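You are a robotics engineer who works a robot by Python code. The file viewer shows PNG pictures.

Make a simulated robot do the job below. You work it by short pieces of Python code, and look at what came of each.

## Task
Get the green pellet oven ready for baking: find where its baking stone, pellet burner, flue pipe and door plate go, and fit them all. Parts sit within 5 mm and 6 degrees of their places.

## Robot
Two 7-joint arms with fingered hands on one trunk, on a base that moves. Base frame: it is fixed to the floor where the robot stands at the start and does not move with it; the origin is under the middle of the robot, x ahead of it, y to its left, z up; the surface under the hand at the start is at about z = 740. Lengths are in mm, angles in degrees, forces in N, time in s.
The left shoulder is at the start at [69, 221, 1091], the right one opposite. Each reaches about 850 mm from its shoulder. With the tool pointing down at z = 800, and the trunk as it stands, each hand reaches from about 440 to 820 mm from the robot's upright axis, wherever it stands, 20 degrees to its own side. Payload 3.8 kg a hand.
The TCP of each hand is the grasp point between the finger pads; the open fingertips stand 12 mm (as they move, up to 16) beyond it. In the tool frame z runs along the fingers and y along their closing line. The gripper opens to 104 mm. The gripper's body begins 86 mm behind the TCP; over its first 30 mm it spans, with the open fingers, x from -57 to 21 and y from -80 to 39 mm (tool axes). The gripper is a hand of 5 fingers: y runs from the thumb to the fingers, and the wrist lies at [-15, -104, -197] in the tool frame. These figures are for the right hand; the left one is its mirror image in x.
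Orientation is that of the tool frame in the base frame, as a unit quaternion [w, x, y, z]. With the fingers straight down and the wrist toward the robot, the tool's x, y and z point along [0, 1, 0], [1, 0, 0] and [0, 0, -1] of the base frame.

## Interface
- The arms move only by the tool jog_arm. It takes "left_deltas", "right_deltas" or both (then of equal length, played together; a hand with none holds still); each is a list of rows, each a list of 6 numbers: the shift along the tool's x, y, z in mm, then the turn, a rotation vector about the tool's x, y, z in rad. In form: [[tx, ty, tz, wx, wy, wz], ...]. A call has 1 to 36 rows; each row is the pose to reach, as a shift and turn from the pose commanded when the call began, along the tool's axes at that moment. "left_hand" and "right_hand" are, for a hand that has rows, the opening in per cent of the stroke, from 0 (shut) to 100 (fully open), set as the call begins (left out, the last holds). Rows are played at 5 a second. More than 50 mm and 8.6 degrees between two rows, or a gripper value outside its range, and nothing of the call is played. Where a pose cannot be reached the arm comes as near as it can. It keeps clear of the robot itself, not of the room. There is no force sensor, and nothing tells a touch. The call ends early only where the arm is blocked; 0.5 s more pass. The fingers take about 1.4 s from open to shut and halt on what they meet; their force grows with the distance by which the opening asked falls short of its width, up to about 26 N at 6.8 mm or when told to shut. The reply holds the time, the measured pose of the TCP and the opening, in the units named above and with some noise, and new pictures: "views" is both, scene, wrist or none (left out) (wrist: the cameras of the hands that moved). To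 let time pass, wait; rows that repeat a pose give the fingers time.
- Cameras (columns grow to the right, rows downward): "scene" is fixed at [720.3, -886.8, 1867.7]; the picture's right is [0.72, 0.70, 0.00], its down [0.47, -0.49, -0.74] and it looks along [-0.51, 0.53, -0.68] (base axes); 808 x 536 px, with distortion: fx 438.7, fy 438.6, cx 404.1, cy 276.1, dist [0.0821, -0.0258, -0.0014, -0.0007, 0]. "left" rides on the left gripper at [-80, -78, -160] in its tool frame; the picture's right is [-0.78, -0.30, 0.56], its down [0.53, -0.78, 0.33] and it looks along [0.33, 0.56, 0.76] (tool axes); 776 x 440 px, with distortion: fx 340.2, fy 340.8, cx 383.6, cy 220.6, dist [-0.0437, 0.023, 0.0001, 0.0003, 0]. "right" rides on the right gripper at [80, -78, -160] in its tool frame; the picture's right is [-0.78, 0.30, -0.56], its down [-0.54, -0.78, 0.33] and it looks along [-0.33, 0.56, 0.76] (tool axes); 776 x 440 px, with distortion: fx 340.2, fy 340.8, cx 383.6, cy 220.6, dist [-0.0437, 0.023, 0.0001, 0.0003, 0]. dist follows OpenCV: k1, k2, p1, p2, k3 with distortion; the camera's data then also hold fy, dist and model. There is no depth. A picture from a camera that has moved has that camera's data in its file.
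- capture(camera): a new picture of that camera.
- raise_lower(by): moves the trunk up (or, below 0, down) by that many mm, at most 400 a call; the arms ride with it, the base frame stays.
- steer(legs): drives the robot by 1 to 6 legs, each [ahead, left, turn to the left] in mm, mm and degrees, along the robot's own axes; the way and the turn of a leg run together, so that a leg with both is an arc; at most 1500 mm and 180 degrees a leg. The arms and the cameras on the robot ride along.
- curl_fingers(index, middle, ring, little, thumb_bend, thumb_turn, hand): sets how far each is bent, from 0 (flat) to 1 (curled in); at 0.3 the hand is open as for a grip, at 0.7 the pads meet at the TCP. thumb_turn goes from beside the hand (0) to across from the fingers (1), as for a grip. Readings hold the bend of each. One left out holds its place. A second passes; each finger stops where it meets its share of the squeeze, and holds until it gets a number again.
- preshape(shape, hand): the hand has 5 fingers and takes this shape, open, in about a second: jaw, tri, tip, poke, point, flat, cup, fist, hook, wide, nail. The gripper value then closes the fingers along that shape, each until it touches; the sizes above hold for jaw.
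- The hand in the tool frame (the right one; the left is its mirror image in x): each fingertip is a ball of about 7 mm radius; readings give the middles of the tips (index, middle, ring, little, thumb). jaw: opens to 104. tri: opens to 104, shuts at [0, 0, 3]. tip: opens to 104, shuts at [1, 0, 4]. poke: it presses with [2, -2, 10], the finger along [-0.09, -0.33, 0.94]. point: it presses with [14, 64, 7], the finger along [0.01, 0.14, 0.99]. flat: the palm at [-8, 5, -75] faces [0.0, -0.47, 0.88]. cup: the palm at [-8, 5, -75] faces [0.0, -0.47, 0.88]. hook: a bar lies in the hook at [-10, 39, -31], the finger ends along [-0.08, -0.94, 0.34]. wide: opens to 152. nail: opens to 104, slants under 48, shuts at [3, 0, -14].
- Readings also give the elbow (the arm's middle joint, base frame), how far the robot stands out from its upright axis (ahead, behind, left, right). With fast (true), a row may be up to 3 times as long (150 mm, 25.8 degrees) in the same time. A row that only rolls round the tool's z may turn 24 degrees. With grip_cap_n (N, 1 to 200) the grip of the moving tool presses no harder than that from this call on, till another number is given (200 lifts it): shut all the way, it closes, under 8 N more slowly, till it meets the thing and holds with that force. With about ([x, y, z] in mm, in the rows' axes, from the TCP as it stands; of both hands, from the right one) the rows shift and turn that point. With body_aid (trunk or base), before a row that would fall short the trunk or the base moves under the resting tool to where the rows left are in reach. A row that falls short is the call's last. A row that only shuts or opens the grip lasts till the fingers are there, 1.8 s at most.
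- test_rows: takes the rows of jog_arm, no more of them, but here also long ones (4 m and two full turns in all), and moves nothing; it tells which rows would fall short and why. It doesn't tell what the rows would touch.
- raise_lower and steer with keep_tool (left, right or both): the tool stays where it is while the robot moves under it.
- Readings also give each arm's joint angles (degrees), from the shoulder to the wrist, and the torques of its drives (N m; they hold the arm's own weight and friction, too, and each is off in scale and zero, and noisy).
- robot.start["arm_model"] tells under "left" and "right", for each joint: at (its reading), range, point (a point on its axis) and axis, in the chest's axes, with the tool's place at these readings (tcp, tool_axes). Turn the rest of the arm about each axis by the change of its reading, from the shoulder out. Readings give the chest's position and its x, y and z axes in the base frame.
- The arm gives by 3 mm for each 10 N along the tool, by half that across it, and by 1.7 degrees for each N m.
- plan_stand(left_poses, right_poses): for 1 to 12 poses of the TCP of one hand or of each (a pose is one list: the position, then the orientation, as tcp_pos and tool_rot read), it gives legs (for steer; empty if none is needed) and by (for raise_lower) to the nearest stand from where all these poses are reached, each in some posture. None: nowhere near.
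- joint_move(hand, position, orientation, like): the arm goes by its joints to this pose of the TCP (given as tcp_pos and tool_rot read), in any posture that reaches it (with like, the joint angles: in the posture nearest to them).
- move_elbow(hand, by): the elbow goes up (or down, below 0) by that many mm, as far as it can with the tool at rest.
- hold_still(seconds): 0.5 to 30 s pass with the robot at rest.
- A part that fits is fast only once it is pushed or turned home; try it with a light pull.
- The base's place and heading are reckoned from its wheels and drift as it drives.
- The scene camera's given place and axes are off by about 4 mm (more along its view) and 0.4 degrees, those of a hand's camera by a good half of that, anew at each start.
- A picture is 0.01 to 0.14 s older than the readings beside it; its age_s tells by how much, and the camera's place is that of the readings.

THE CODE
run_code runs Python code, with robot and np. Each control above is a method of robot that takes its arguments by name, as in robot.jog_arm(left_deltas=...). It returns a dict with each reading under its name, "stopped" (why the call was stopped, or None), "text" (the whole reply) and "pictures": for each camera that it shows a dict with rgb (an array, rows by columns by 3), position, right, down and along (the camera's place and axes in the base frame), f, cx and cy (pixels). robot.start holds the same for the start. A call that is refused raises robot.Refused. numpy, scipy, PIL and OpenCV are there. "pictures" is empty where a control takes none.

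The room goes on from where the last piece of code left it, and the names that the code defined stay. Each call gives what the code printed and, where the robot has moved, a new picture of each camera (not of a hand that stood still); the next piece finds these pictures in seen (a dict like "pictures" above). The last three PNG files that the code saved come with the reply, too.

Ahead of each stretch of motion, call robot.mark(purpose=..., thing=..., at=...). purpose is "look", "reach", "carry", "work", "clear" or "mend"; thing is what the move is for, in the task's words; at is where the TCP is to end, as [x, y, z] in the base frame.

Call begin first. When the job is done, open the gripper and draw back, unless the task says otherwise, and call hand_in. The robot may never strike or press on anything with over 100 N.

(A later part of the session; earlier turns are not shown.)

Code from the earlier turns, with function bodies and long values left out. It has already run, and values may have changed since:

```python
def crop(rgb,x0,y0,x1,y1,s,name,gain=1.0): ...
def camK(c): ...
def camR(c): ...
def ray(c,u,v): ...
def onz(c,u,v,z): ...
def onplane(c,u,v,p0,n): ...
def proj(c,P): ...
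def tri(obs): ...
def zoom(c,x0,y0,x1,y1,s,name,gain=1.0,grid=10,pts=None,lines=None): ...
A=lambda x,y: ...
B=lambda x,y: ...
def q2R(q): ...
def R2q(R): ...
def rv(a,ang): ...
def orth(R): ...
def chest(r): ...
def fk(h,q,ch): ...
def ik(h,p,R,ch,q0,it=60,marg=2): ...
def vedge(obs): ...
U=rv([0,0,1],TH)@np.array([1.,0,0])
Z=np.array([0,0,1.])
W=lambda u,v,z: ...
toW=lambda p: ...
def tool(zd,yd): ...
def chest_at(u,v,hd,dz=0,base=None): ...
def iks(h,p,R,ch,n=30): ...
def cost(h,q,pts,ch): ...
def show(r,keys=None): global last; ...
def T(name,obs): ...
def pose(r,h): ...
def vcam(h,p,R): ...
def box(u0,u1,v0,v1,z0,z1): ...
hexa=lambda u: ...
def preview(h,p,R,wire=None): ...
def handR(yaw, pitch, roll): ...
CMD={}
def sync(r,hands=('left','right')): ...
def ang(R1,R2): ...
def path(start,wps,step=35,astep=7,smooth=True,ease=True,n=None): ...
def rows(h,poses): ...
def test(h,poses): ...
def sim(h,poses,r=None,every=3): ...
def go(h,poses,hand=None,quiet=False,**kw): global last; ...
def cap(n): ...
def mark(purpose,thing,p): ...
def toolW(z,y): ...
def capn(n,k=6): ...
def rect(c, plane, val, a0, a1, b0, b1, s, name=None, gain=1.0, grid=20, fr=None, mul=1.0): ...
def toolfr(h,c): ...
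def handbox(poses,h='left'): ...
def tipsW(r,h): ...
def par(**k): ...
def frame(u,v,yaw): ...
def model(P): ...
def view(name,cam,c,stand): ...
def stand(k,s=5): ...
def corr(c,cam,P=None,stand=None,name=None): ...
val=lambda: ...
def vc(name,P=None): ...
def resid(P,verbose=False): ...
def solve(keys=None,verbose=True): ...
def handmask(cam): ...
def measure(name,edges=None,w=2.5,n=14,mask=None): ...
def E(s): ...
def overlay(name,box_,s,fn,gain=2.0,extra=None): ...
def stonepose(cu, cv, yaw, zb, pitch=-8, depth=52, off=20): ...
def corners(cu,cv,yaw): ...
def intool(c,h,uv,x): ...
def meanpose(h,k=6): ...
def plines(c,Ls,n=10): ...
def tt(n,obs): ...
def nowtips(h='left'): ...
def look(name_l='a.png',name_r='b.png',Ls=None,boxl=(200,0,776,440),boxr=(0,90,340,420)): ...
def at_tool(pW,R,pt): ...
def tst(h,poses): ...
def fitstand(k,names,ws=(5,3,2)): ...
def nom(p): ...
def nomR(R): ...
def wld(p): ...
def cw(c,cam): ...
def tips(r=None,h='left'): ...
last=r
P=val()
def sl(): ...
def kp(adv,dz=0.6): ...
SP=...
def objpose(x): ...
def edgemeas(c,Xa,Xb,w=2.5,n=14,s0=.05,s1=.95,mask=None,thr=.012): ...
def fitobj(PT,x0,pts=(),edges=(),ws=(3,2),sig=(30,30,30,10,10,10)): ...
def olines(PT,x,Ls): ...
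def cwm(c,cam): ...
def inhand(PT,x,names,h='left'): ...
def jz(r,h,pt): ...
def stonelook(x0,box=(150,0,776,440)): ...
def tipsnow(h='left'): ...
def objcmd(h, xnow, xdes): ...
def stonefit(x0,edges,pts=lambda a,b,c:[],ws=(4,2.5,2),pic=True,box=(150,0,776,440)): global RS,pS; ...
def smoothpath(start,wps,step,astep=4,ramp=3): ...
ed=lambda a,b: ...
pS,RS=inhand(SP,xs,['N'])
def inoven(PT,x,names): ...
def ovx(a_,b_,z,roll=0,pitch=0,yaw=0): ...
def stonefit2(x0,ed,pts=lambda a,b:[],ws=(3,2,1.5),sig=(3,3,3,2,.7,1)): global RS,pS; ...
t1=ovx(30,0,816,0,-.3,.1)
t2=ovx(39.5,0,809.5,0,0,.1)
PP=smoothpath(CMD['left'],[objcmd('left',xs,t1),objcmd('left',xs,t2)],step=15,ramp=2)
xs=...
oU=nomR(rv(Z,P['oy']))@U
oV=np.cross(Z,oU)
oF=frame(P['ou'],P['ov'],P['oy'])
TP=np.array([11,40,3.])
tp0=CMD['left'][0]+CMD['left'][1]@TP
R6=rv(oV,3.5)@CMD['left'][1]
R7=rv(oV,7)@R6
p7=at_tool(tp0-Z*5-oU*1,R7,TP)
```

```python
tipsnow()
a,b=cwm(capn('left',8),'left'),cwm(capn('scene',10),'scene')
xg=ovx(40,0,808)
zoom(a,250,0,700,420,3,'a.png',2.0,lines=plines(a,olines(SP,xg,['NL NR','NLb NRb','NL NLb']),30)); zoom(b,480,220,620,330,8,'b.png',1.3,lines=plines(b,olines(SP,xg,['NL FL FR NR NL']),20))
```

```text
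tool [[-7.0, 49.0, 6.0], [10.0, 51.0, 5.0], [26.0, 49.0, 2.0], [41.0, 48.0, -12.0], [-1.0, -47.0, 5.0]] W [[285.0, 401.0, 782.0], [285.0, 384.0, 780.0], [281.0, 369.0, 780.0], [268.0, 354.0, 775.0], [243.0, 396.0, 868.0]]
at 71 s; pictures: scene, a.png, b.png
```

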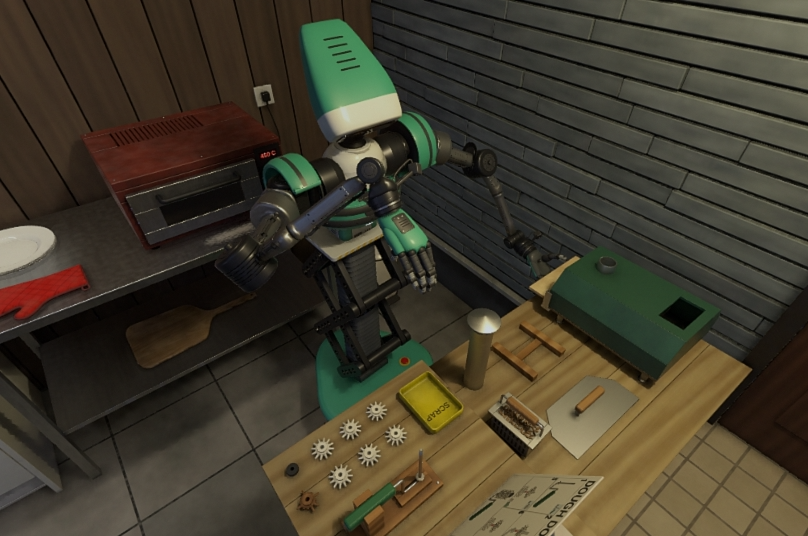

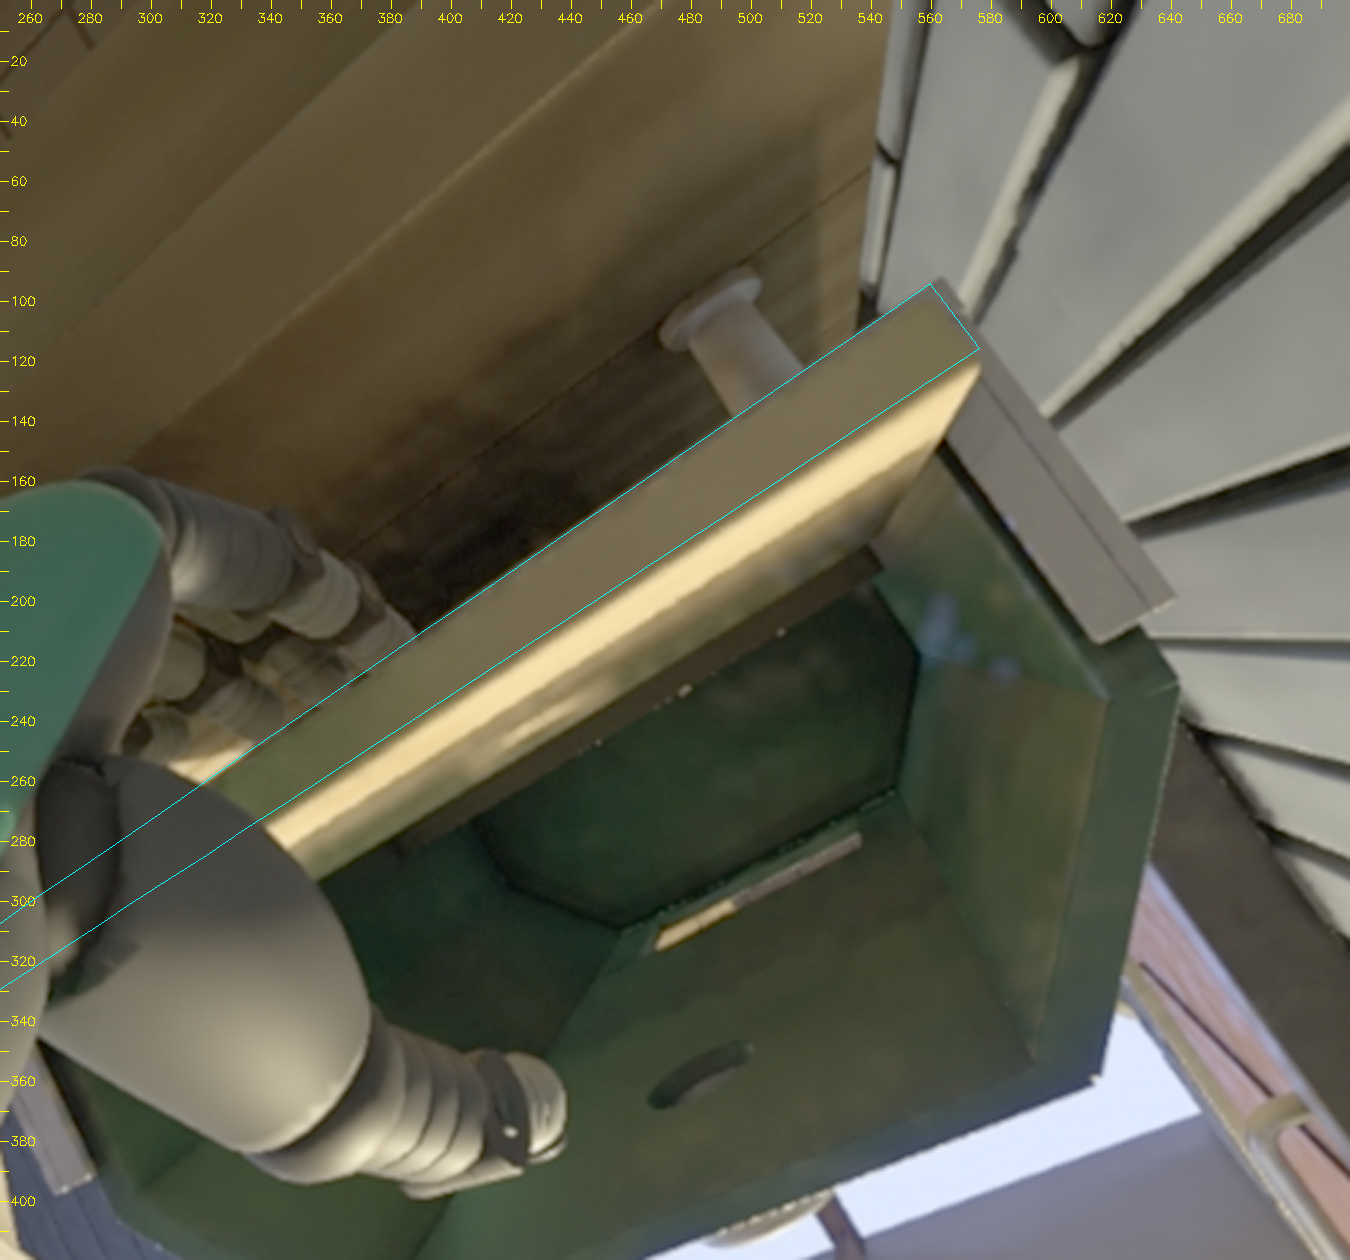

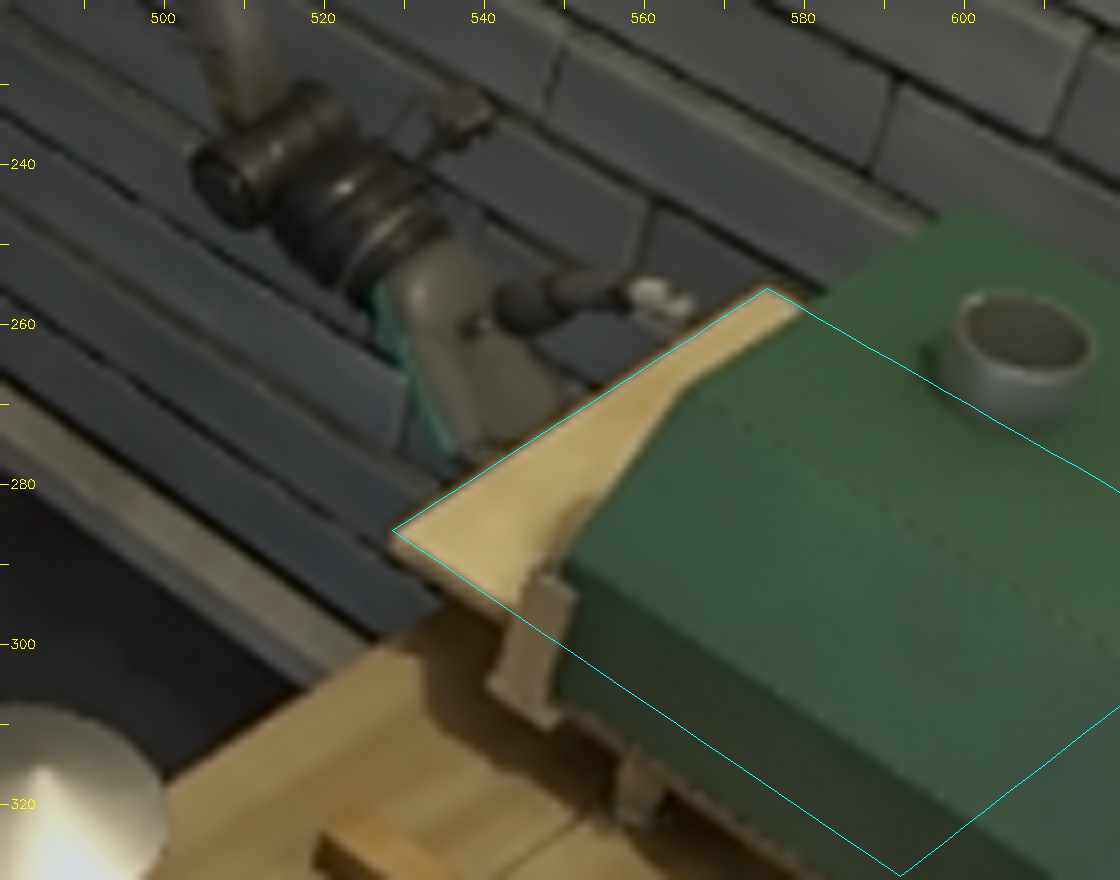

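```python
TP=np.array([2.5,49.6,4.2])
Rpush=rv(oU,-3)@nomR(handR(P['oy'],16,180))
Rm_=rv(oV,12)@CMD['left'][1]
tp0=CMD['left'][0]+CMD['left'][1]@TP
w1=(at_tool(tp0-oU*62+Z*0,Rm_,TP),Rm_)
Rm2=rv(oV,26)@CMD['left'][1]
w2=(at_tool(nom(oF(-112,6,790)),Rm2,TP),Rm2)
w3=(at_tool(nom(oF(-106,0,805)),Rpush,TP),Rpush)
PP=path(CMD['left'],[w1,w2,w3],step=22,astep=6)
for p,R in PP: print(toW(wld(p+R@TP)),toW(wld(p+R@np.array([11,60,-38]))),toW(wld(p+R@np.array([0,-47,3]))))
t=tst('left',PP+[(w3[0]+oU*105,Rpush)]); print(t)
if 'every row' in t:
    mark('reach','baking stone',w3[0])
    r=go('left',PP); tips()
    a=cwm(capn('left',8),'left'); cl12=a
    zoom(a,250,0,776,440,2.6,'a.png',2.0,lines=plines(a,olines(SP,xg,['NL FL FR NR NL','NLb NRb','NL NLb']),30))
```

```text
[271.8 394.4 780.3] [237.1 386.  754.1] [232.2 397.7 868.5]
[247.2 394.9 780. ] [210.8 386.5 756.1] [213.7 398.3 870.6]
[224.  394.3 780.7] [185.5 385.9 760.4] [199.3 397.5 874.1]
[212.1 391.4 783.1] [171.7 383.1 766.9] [197.1 394.3 878.6]
[203.5 386.3 787.5] [161.7 378.  775.5] [198.5 389.1 884. ]
[198.9 382.6 792.3] [156.1 374.3 784.6] [203.7 386.2 888.8]
[199.6 379.9 797.8] [156.2 371.7 794.6] [214.2 385.1 893.2]
[203.8 378.5 802.7] [160.2 370.4 803.2] [226.  385.1 896.5]
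[206.4 378.1 805. ] [162.9 370.1 807.1] [232.  385.3 897.9]
left hand would fall short: row 10 (row 10: joint 1 at its end (1 is at the shoulder); short by 9.0 mm and 0.0 degrees; another posture of the arm reaches the last pose;
at 71 s; pictures: scene
```

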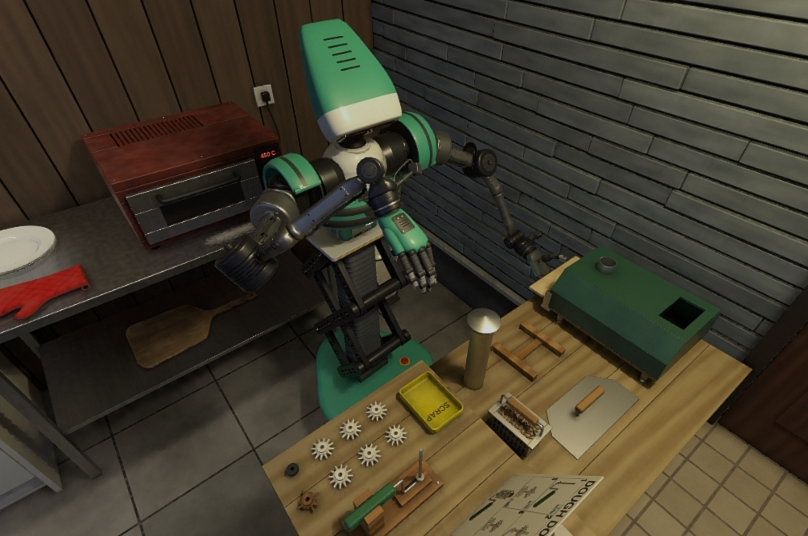

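```python
push=lambda w:path(w,[(w[0]+oU*106,w[1])],step=12)
sim('left',PP+push(w3),every=2)
print(tst('left',PP+push(w3)))
for pit,yaw in ((10,0),(16,15),(10,15)):
    Rp=rv(oU,-3)@nomR(handR(P['oy']+yaw,pit,180)); w=(at_tool(nom(oF(-106,0,805)),Rp,TP),Rp)
    Q=path(CMD['left'],[w1,w2,w],step=22,astep=6); print(pit,yaw,tst('left',Q+push(w)))
```

```text
0 [249.9 396.7 824.2] [ 35.   67.6 -95.1  60.8 -99.1 -50.   11.8] 0.0 elbow [-118.3  306.1 1126.7] wrist [ 27.2 383.8 841.6]
2 [209.5 396.6 827.8] [ 35.3  79.2 -96.2  76.  -98.3 -41.3   8. ] 0.0 elbow [-148.8  326.9 1173.2] wrist [ -7.4 383.7 881.3]
4 [199.  388.4 836.9] [ 39.1  88.4 -94.8  88.4 -97.7 -24.1   5.1] 0.0 elbow [-171.   335.3 1213.5] wrist [ -2.4 374.8 933.4]
6 [205.2 383.2 847.3] [  36.8   93.   -84.1   93.8 -128.7   -4.8   37.2] 0.0 elbow [-180.8  336.8 1235.2] wrist [ 27.5 373.8 982.8]
8 [217.7 382.5 853.6] [ -32.3  101.7  -18.2   93.3 -162.    -5.2   81.7] 0.0 elbow [-139.2  333.9 1270.1] wrist [  56.9  377.1 1009. ]
10 [234.2 382.3 853.6] [ -43.3  103.5   -7.3   91.  -161.9   -5.6   83.9] 0.0 elbow [-124.2  331.9 1268.7] wrist [  73.3  376.9 1009. ]
12 [256.2 382.1 853.6] [ -53.9  106.6    2.8   87.6 -160.5   -6.3   85.6] 0.0 elbow [-103.6  327.7 1266.9] wrist [  95.3  376.7 1009. ]
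14 [278.2 381.9 853.6] [ -61.3  110.2    9.3   83.8 -158.5   -7.4   87.1] 0.0 elbow [ -82.8  321.9 1264.8] wrist [ 117.3  376.5 1009. ]
16 [300.1 381.7 853.6] [ -64.   124.2    0.    79.8 -113.8  -15.4   57.3] 0.4 elbow [ -25.8  294.3 1282.4] wrist [ 139.1  376.1 1009.4]
18 [319.9 381.5 853.6] [ -64.   121.1    6.5   78.3 -125.6  -10.1   65.1] 19.1 elbow [ -35.9  300.5 1278.5] wrist [ 156.   375.2 1021.5]
19 [323.7 381.5 853.6] [ -64.   121.7    6.5   78.1 -125.6  -10.    65.6] 21.0 elbow [ -33.7  299.2 1279.4] wrist [ 159.2  374.6 1023.4]
left hand would fall short: row 19, 20 (row 19: joint 1 at its end (1 is at the shoulder); short by 5.0 mm and 0.0 degrees; another posture of the arm reaches the last po
10 0 left hand would fall short: row 17, 18, 19 (row 17: joint 1 at its end (1 is at the shoulder); short by 4.0 mm and 0.0 degrees; another posture of the arm reaches the las
16 15 every row is in reach
10 15 every row is in reach
at 71 s; pictures: scene
```

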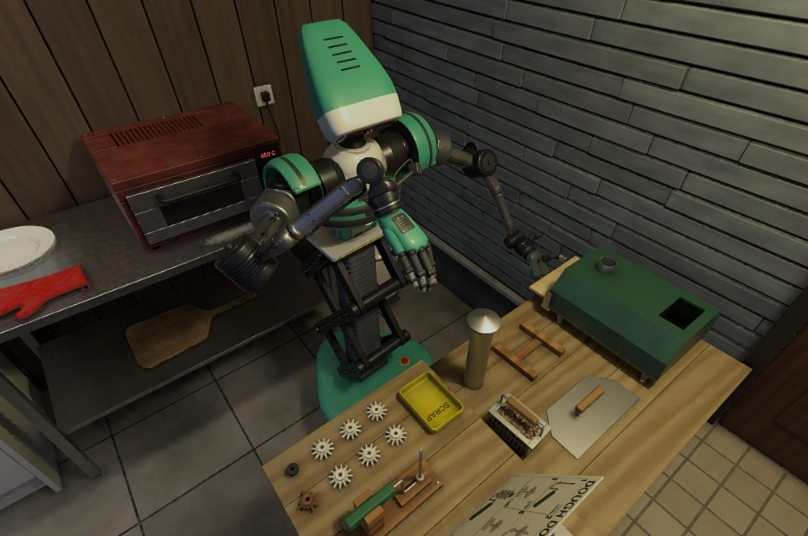

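```python
def swivel(h,p,R,ch,q,dz):
    q=np.array(q,float); z0=fk(h,q,ch)[2][3][2]
    for k in range(400):
        pp,RR,pts,axs=fk(h,q,ch)
        if (pts[3][2]-z0-dz)*np.sign(dz)>=0: break
        J=np.vstack([np.cross(axs,pp-pts).T/300,axs.T]); n=np.linalg.svd(J)[2][-1]
        g=sum(np.cross(axs[i],pts[3]-pts[i])[2]*n[i] for i in range(3))
        if abs(g)<1: break
        q=ik(h,p,R,ch,q+n*np.sign(g*dz)*1.0)[0]
    return q
ch=chest(last)
for dz in (-50,-90):
    q=swivel('left',*CMD['left'],ch,last['left_joint angles'],dz); print(dz,q,toW(fk('left',q,ch)[2][3]))
    rr=dict(last); rr['left_joint angles']=q; sim('left',PP+push(w3),rr,every=4)
```

```text
-50 [   0.6   55.7  -30.8   57.  -143.6  -36.6   25.9] [-169.6  276.9 1067.5]
0 [249.9 396.7 824.2] [  -3.3   58.   -29.1   60.8 -141.6  -34.8   24.9] 0.0 elbow [-180.5  283.6 1076.6] wrist [ 27.2 383.8 841.6]
4 [199.  388.4 836.9] [ -42.3   79.3   -3.7   88.4 -116.5  -14.9   13.5] 0.0 elbow [-210.1  328.4 1184.7] wrist [ -2.4 374.9 933.4]
8 [217.7 382.5 853.6] [ -32.8  102.   -18.    93.3 -158.9   -5.3   78.9] 0.0 elbow [-138.   333.7 1270.9] wrist [  56.9  377.1 1009. ]
12 [256.2 382.1 853.6] [ -53.9  106.9    2.4   87.6 -157.4   -6.4   83. ] 0.0 elbow [-102.3  327.3 1267.8] wrist [  95.3  376.7 1009. ]
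16 [300.1 381.7 853.6] [ -64.   124.2    0.    79.8 -113.8  -15.4   57.3] 0.4 elbow [ -25.8  294.3 1282.4] wrist [ 139.1  376.1 1009.4]
19 [323.7 381.5 853.6] [ -64.   121.7    6.5   78.1 -125.6  -10.    65.6] 21.0 elbow [ -33.7  299.2 1279.4] wrist [ 159.2  374.6 1023.4]
-90 [  -3.7   49.7  -16.    57.  -162.7  -33.9   35. ] [-181.2  260.8 1048.2]
0 [249.9 396.7 824.2] [  -7.7   51.5  -14.3   60.8 -161.5  -31.8   34.9] 0.0 elbow [-193.8  266.7 1055.9] wrist [ 27.2 383.8 841.6]
4 [199.  388.4 836.9] [ -42.1   70.6    4.2   88.4 -150.9   -9.2   39.4] 0.0 elbow [-236.6  316.4 1157.4] wrist [ -2.4 374.8 933.4]
8 [217.7 382.5 853.6] [ -32.8  102.   -18.    93.3 -158.9   -5.3   78.9] 0.0 elbow [-138.   333.7 1270.9] wrist [  56.9  377.1 1009. ]
12 [256.2 382.1 853.6] [ -53.9  106.9    2.4   87.6 -157.4   -6.4   83. ] 0.0 elbow [-102.3  327.3 1267.8] wrist [  95.3  376.7 1009. ]
16 [300.1 381.7 853.6] [ -64.   124.2    0.    79.8 -113.8  -15.4   57.3] 0.4 elbow [ -25.8  294.3 1282.4] wrist [ 139.1  376.1 1009.4]
19 [323.7 381.5 853.6] [ -64.   121.7    6.5   78.1 -125.6  -10.    65.6] 21.0 elbow [ -33.7  299.2 1279.4] wrist [ 159.2  374.6 1023.4]
at 71 s; pictures: none, as the robot has not moved
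```

```python
TI=np.array([-5.5,48.5,4.1])
for pit,yaw in ((4,-12),(0,-18),(6,-20)):
    Rp=nomR(handR(P['oy']+yaw,pit,180)); w=(at_tool(nom(oF(-104,0,804.5)),Rp,TI),Rp)
    Rm2=nomR(handR(P['oy']+yaw*.7,pit-9,180)); w2=(at_tool(nom(oF(-110,12,791)),Rm2,TI),Rm2)
    Rm_=nomR(handR(P['oy']+yaw*.35,-17,180)); w1=(at_tool(nom(oF(-88,22,782)),Rm_,TI),Rm_)
    Q=path(CMD['left'],[w1,w2,w],step=22,astep=6); print(pit,yaw,tst('left',Q+push(w))); sim('left',Q+push(w),every=4)
```

```text
4 -12 every row is in reach
0 [250.3 396.5 824.1] [  34.9   66.9  -95.3   59.4 -100.   -51.    12.8] 0.0 elbow [-116.6  304.4 1123.8] wrist [ 27.3 386.  839. ]
4 [195.4 387.6 836.3] [  39.9   85.3  -98.8   80.1 -115.3  -35.    18.9] 0.0 elbow [-162.9  333.3 1200.3] wrist [-13.5 402.3 915.1]
8 [213.7 372.2 853.2] [  46.1   90.7  -94.3   87.  -150.1  -18.    48.7] 0.0 elbow [-175.1  336.3 1224.8] wrist [ 25.4 398.7 971.2]
12 [257.6 371.8 853.2] [  57.6   84.8 -101.7   81.1 -162.   -16.5   62.1] 0.0 elbow [-149.5  333.7 1208.5] wrist [ 69.3 398.3 971.1]
16 [301.5 371.4 853.2] [  72.6   77.3 -116.6   73.7 -162.   -17.3   66.8] 0.0 elbow [-110.8  326.9 1201.8] wrist [113.3 397.9 971.2]
18 [314.2 371.3 853.2] [  74.    75.  -118.1   71.2 -162.   -17.8   68.2] 0.0 elbow [ -99.5  323.8 1199.5] wrist [125.9 397.7 971.2]
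0 -18 every row is in reach
0 [250.9 396.8 824. ] [  35.1   66.8  -95.5   58.9 -100.5  -51.1   13.3] 0.0 elbow [-116.   304.1 1123.4] wrist [ 27.8 387.3 839. ]
4 [191.7 387.8 837.1] [  40.2   83.3 -101.    74.7 -121.7  -41.9   23.7] 0.0 elbow [-157.3  331.6 1191.9] wrist [-18.7 419.3 906.4]
8 [209.9 373.5 853. ] [  48.4   88.3  -99.    80.2 -150.4  -29.2   45.8] 0.0 elbow [-167.4  335.4 1215.4] wrist [ 18.1 422.  957.5]
12 [253.8 373.1 853. ] [  51.9   82.6  -98.1   74.3 -158.3  -27.6   54.9] 0.0 elbow [-143.5  331.7 1198.5] wrist [ 62.  421.6 957.5]
16 [297.8 372.7 853. ] [  60.5   75.8 -104.7   66.6 -161.9  -27.9   61.4] 0.0 elbow [-110.6  323.9 1185.7] wrist [106.  421.2 957.5]
18 [310.4 372.6 853. ] [  62.7   73.6 -106.9   64.  -162.   -28.4   62.7] 0.0 elbow [ -99.6  320.5 1182.7] wrist [118.6 421.  957.5]
6 -20 left hand would fall short: row 9, 10 (row 9: joint 5 at its end (1 is at the shoulder); short by 4.0 mm and 2.0 degrees; another posture of the arm reaches the last pose
0 [250.6 396.5 824.1] [  35.1   66.7  -95.5   58.9 -100.6  -51.2   13.4] 0.0 elbow [-116.   304.1 1123.3] wrist [ 27.5 387.4 838.9]
4 [198.  391.  833.4] [  41.2   82.7 -101.    74.1 -121.8  -39.8   24.5] 0.0 elbow [-154.6  331.1 1190. ] wrist [-11.5 419.  906.8]
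8 [209.1 372.  853.2] [  95.5   87.9 -145.    80.6 -162.   -26.6   56.5] 5.0 elbow [-162.7  335.9 1222.5] wrist [ 29.6 423.6 969.9]
12 [247.5 371.6 853.2] [  95.6   81.6 -144.9   76.6 -161.4  -26.3   61.1] 0.0 elbow [-130.7  333.1 1224. ] wrist [ 68.7 422.5 977.7]
16 [291.4 371.2 853.2] [  91.4   72.9 -142.9   68.9 -155.8  -28.    62.3] 0.0 elbow [ -88.3  323.1 1219. ] wrist [112.7 422.1 977.7]
19 [315.1 371.  853.2] [  89.2   68.3 -142.    63.9 -153.9  -29.4   64.1] 0.0 elbow [ -66.7  315.  1213.9] wrist [136.3 421.9 977.7]
at 71 s; pictures: scene
```

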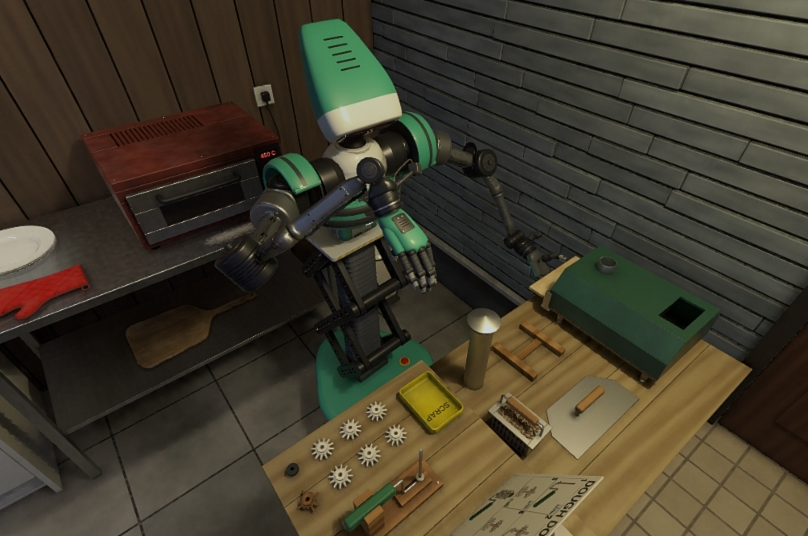

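```python
pit,yaw=-1,-14
Rp=rv(oU,-3)@nomR(handR(P['oy']+yaw,pit,180)); w=(at_tool(nom(oF(-103,0,804.5)),Rp,TI),Rp)
Rm2=nomR(handR(P['oy']+yaw*.7,pit-8,180)); w2=(at_tool(nom(oF(-108,12,790)),Rm2,TI),Rm2)
Rm_=nomR(handR(P['oy']+yaw*.35,-17,180)); w1=(at_tool(nom(oF(-88,22,782)),Rm_,TI),Rm_)
Q=path(CMD['left'],[w1,w2,w],step=20,astep=6); t=tst('left',Q+push(w)); print(t)
if 'every row' in t:
    mark('reach','baking stone',w[0])
    r=go('left',Q); tips()
    a=cwm(capn('left',8),'left'); cl12=a
    zoom(a,250,0,776,440,2.6,'a.png',2.0,lines=plines(a,olines(SP,xg,['NL FL FR NR NL','NLb NRb','NL NLb']),30))
```

```text
every row is in reach
left t 72.6 stopped None tcpW [205.6 376.2 853.3] err [0.7 0.2 0.2] angerr [-0.1  0.  -0.1] open 76.8
   q [44.9, 88.8, -97.0, 81.6, -142.9, -29.7, 43.1] tq [5.55, 10.5, 4.79, -0.64, 0.21, -0.64, 0.03] elbow [-169.5  335.5 1217.4] out [537.0, 344.0, 643.0, 515.0]
open 76.8 [[-5.8, 45.7, 4.1], [11.2, 47.6, 4.0], [26.1, 46.7, 0.1], [42.0, 48.1, -14.5], [-0.7, -46.7, 3.0]] [0.4, 0.4, 0.4, 0.4, 0.41, 0.99]
[[210.1 378.6 807.5]
 [205.8 362.1 806.5]
 [198.2 348.7 808.1]
 [180.1 337.  807.1]
 [206.3 379.4 900. ]]
at 73 s; pictures: scene, left, a.png
```

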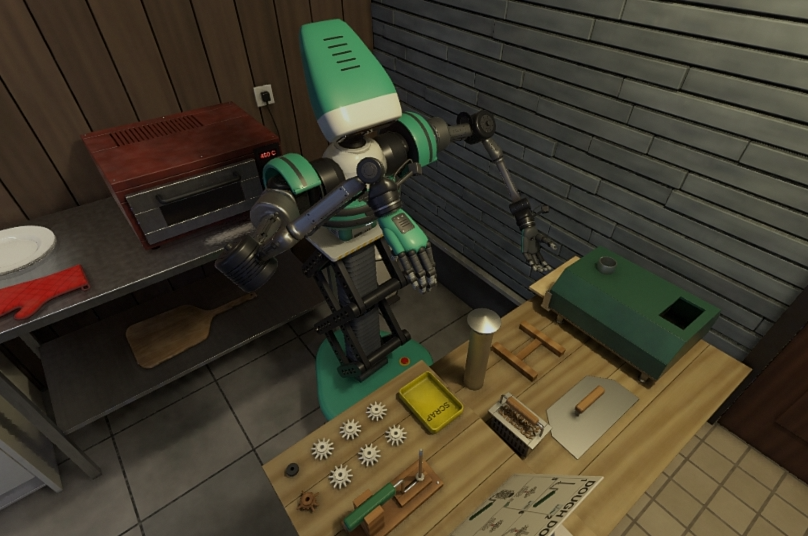

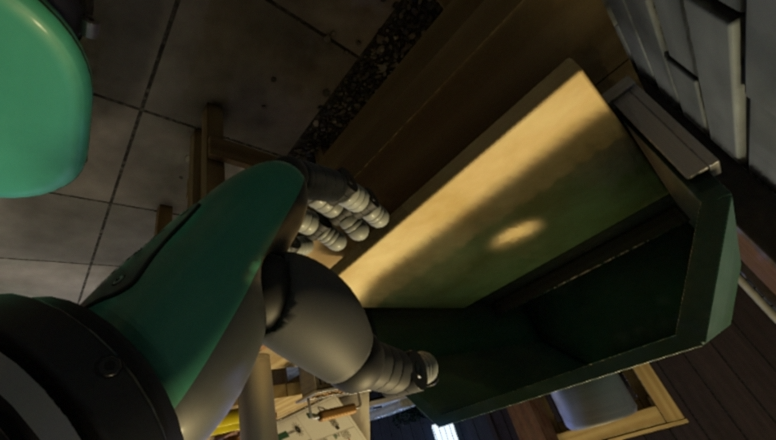

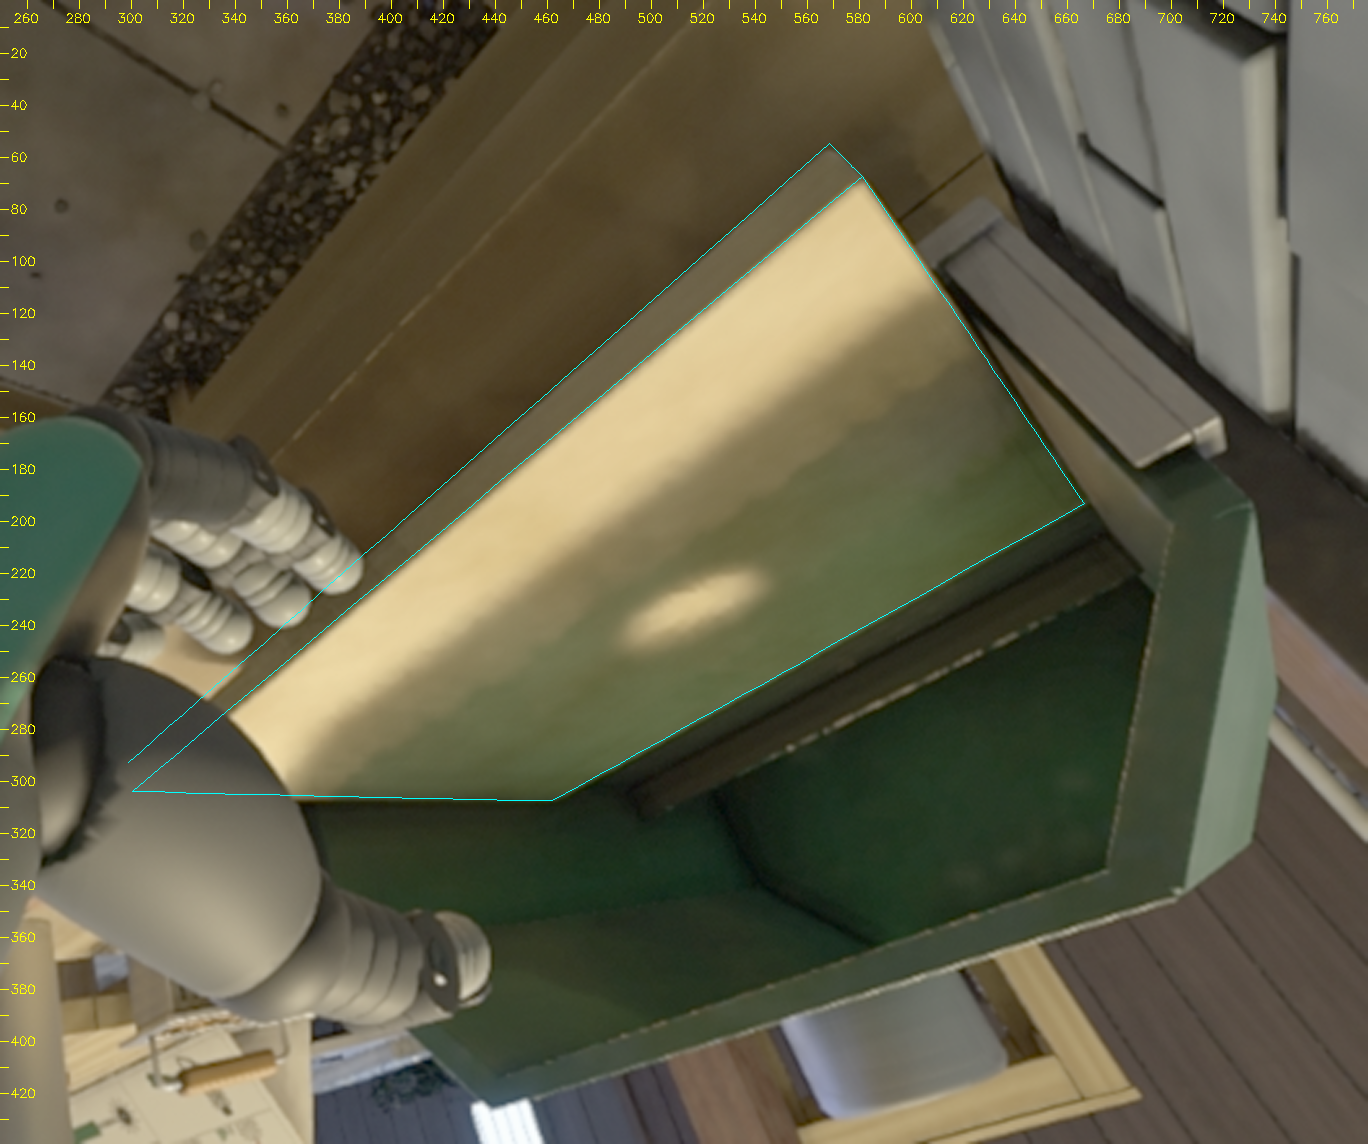

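```python
p0,R0=CMD['left']
Q=smoothpath(CMD['left'],[(p0+oU*8-Z*3.5,R0),(p0+oU*100-Z*3.5,R0)],step=11,ramp=2)
mark('work','baking stone',Q[-1][0])
r=go('left',Q); tips()
a=cwm(capn('left',10),'left'); cl13=a
xg=ovx(125+3,0,808.4)
zoom(a,250,0,776,440,2.6,'a.png',2.2,lines=plines(a,olines(SP,xg,['NL FL FR NR NL','NLb NRb','NL NLb']),30))
```

```text
left t 75.5 stopped None tcpW [302.7 375.6 850.1] err [-2.2  0.6  0.5] angerr [ 0.1  0.4 -0.2] open 77.0
   q [58.5, 74.9, -102.8, 66.2, -157.4, -27.0, 61.7] tq [11.04, 5.7, 6.36, 0.08, 0.44, -0.45, 0.01] elbow [-106.4  321.9 1180.5] out [536.0, 344.0, 632.0, 514.0]
open 77.0 [[-5.8, 45.7, 4.1], [11.2, 47.6, 4.0], [26.1, 46.7, 0.1], [42.0, 48.1, -14.5], [-0.7, -46.7, 3.0]] [0.4, 0.4, 0.4, 0.4, 0.41, 0.99]
[[307.  378.4 804.3]
 [302.6 361.8 803.2]
 [295.1 348.5 804.8]
 [276.9 336.7 803.9]
 [303.7 378.8 896.8]]
at 75 s; pictures: scene, left, a.png
```

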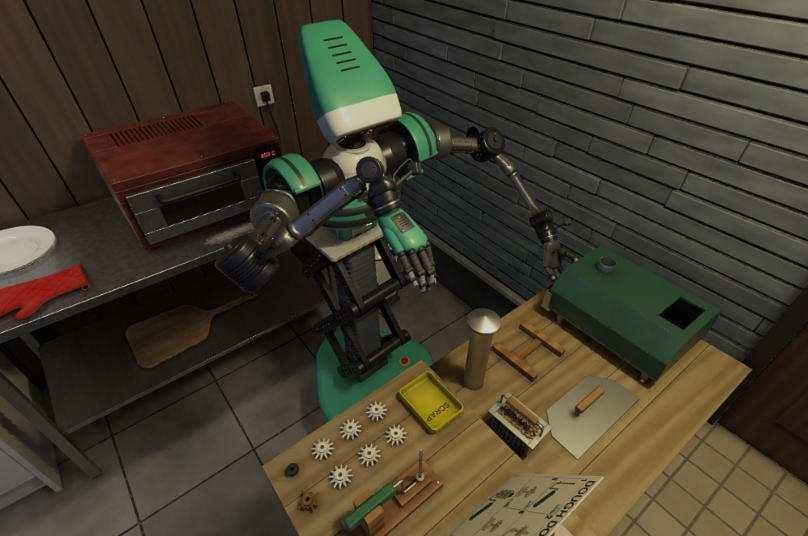

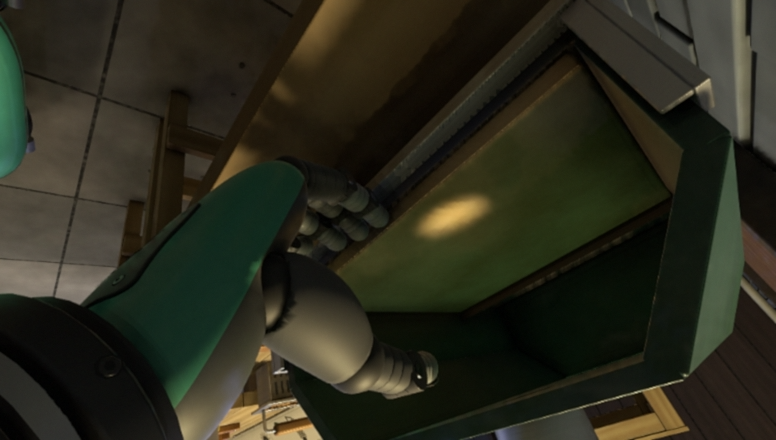

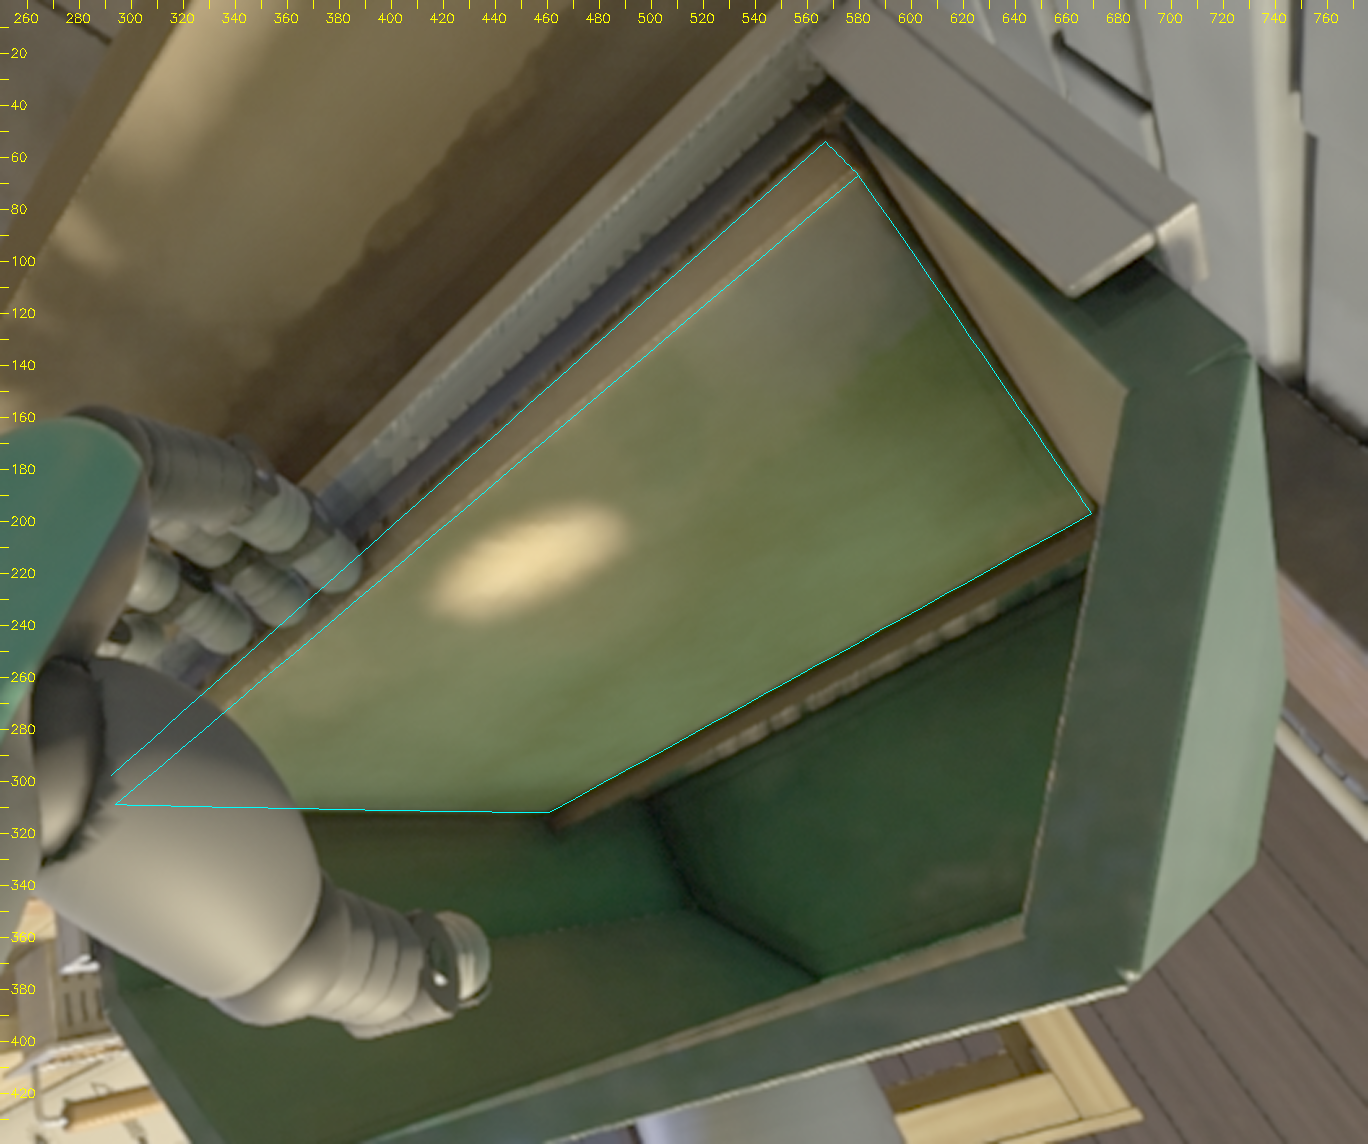

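```python
p0,R0=CMD['left']
r=go('left',[(p0+oU*3,R0),(p0+oU*6,R0)]); tips()
a=cwm(capn('left',10),'left'); cl14=a
xs=fitobj(SP,ovx(130,0,808.4),[],[(a,'NL','NR',.02,.45),(a,'NLb','NRb',.02,.45),(a,'NL','FL'),(a,'FL','FR'),(a,'NR','FR',.45,.95)],ws=(4,2.5,1.5),sig=(5,3,.5,.1,.1,1)); inoven(SP,xs,['FLb','FRb','NLb','NRb'])
zoom(a,420,0,776,340,3.6,'a.png',2.2,lines=plines(a,olines(SP,xs,['NL FL FR NR NL','NLb NRb','NL NLb'])+[[model(val())[k] for k in ('floorR','floorL','barL','barR')]],30))
```

```text
left t 76.3 stopped None tcpW [305.8 375.9 850.3] err [-5.1  1.   0.7] angerr [ 0.1  0.7 -0.3] open 76.8
   q [61.4, 73.7, -106.7, 64.8, -156.3, -27.3, 61.9] tq [12.23, 4.46, 7.05, -0.18, 0.6, -0.26, 0.0] elbow [-100.5  318.6 1182.9] out [540.0, 344.0, 632.0, 515.0]
open 76.8 [[-5.6, 45.1, 3.6], [10.0, 46.7, 4.1], [26.1, 46.7, 0.1], [42.0, 48.1, -14.5], [-0.7, -46.7, 3.0]] [0.41, 0.4, 0.4, 0.4, 0.41, 0.99]
[[309.2 378.6 805. ]
 [305.8 363.3 804.3]
 [297.8 348.8 805. ]
 [279.7 337.1 804.2]
 [307.1 379.1 896.9]]
pose [442.15, 378.04, 809.25, -0.04, 0.04, -0.54] sd [0.57, 0.13, 0.27, 0.08, 0.07, 0.09] rms 0.39 n 62
FLb [254.8 133.2 798.6]
FRb [ 254.6 -129.8  798.7]
NLb [  4.8 133.5 798.8]
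NRb [   4.6 -129.5  798.9]
at 76 s; pictures: scene, left, a.png
```

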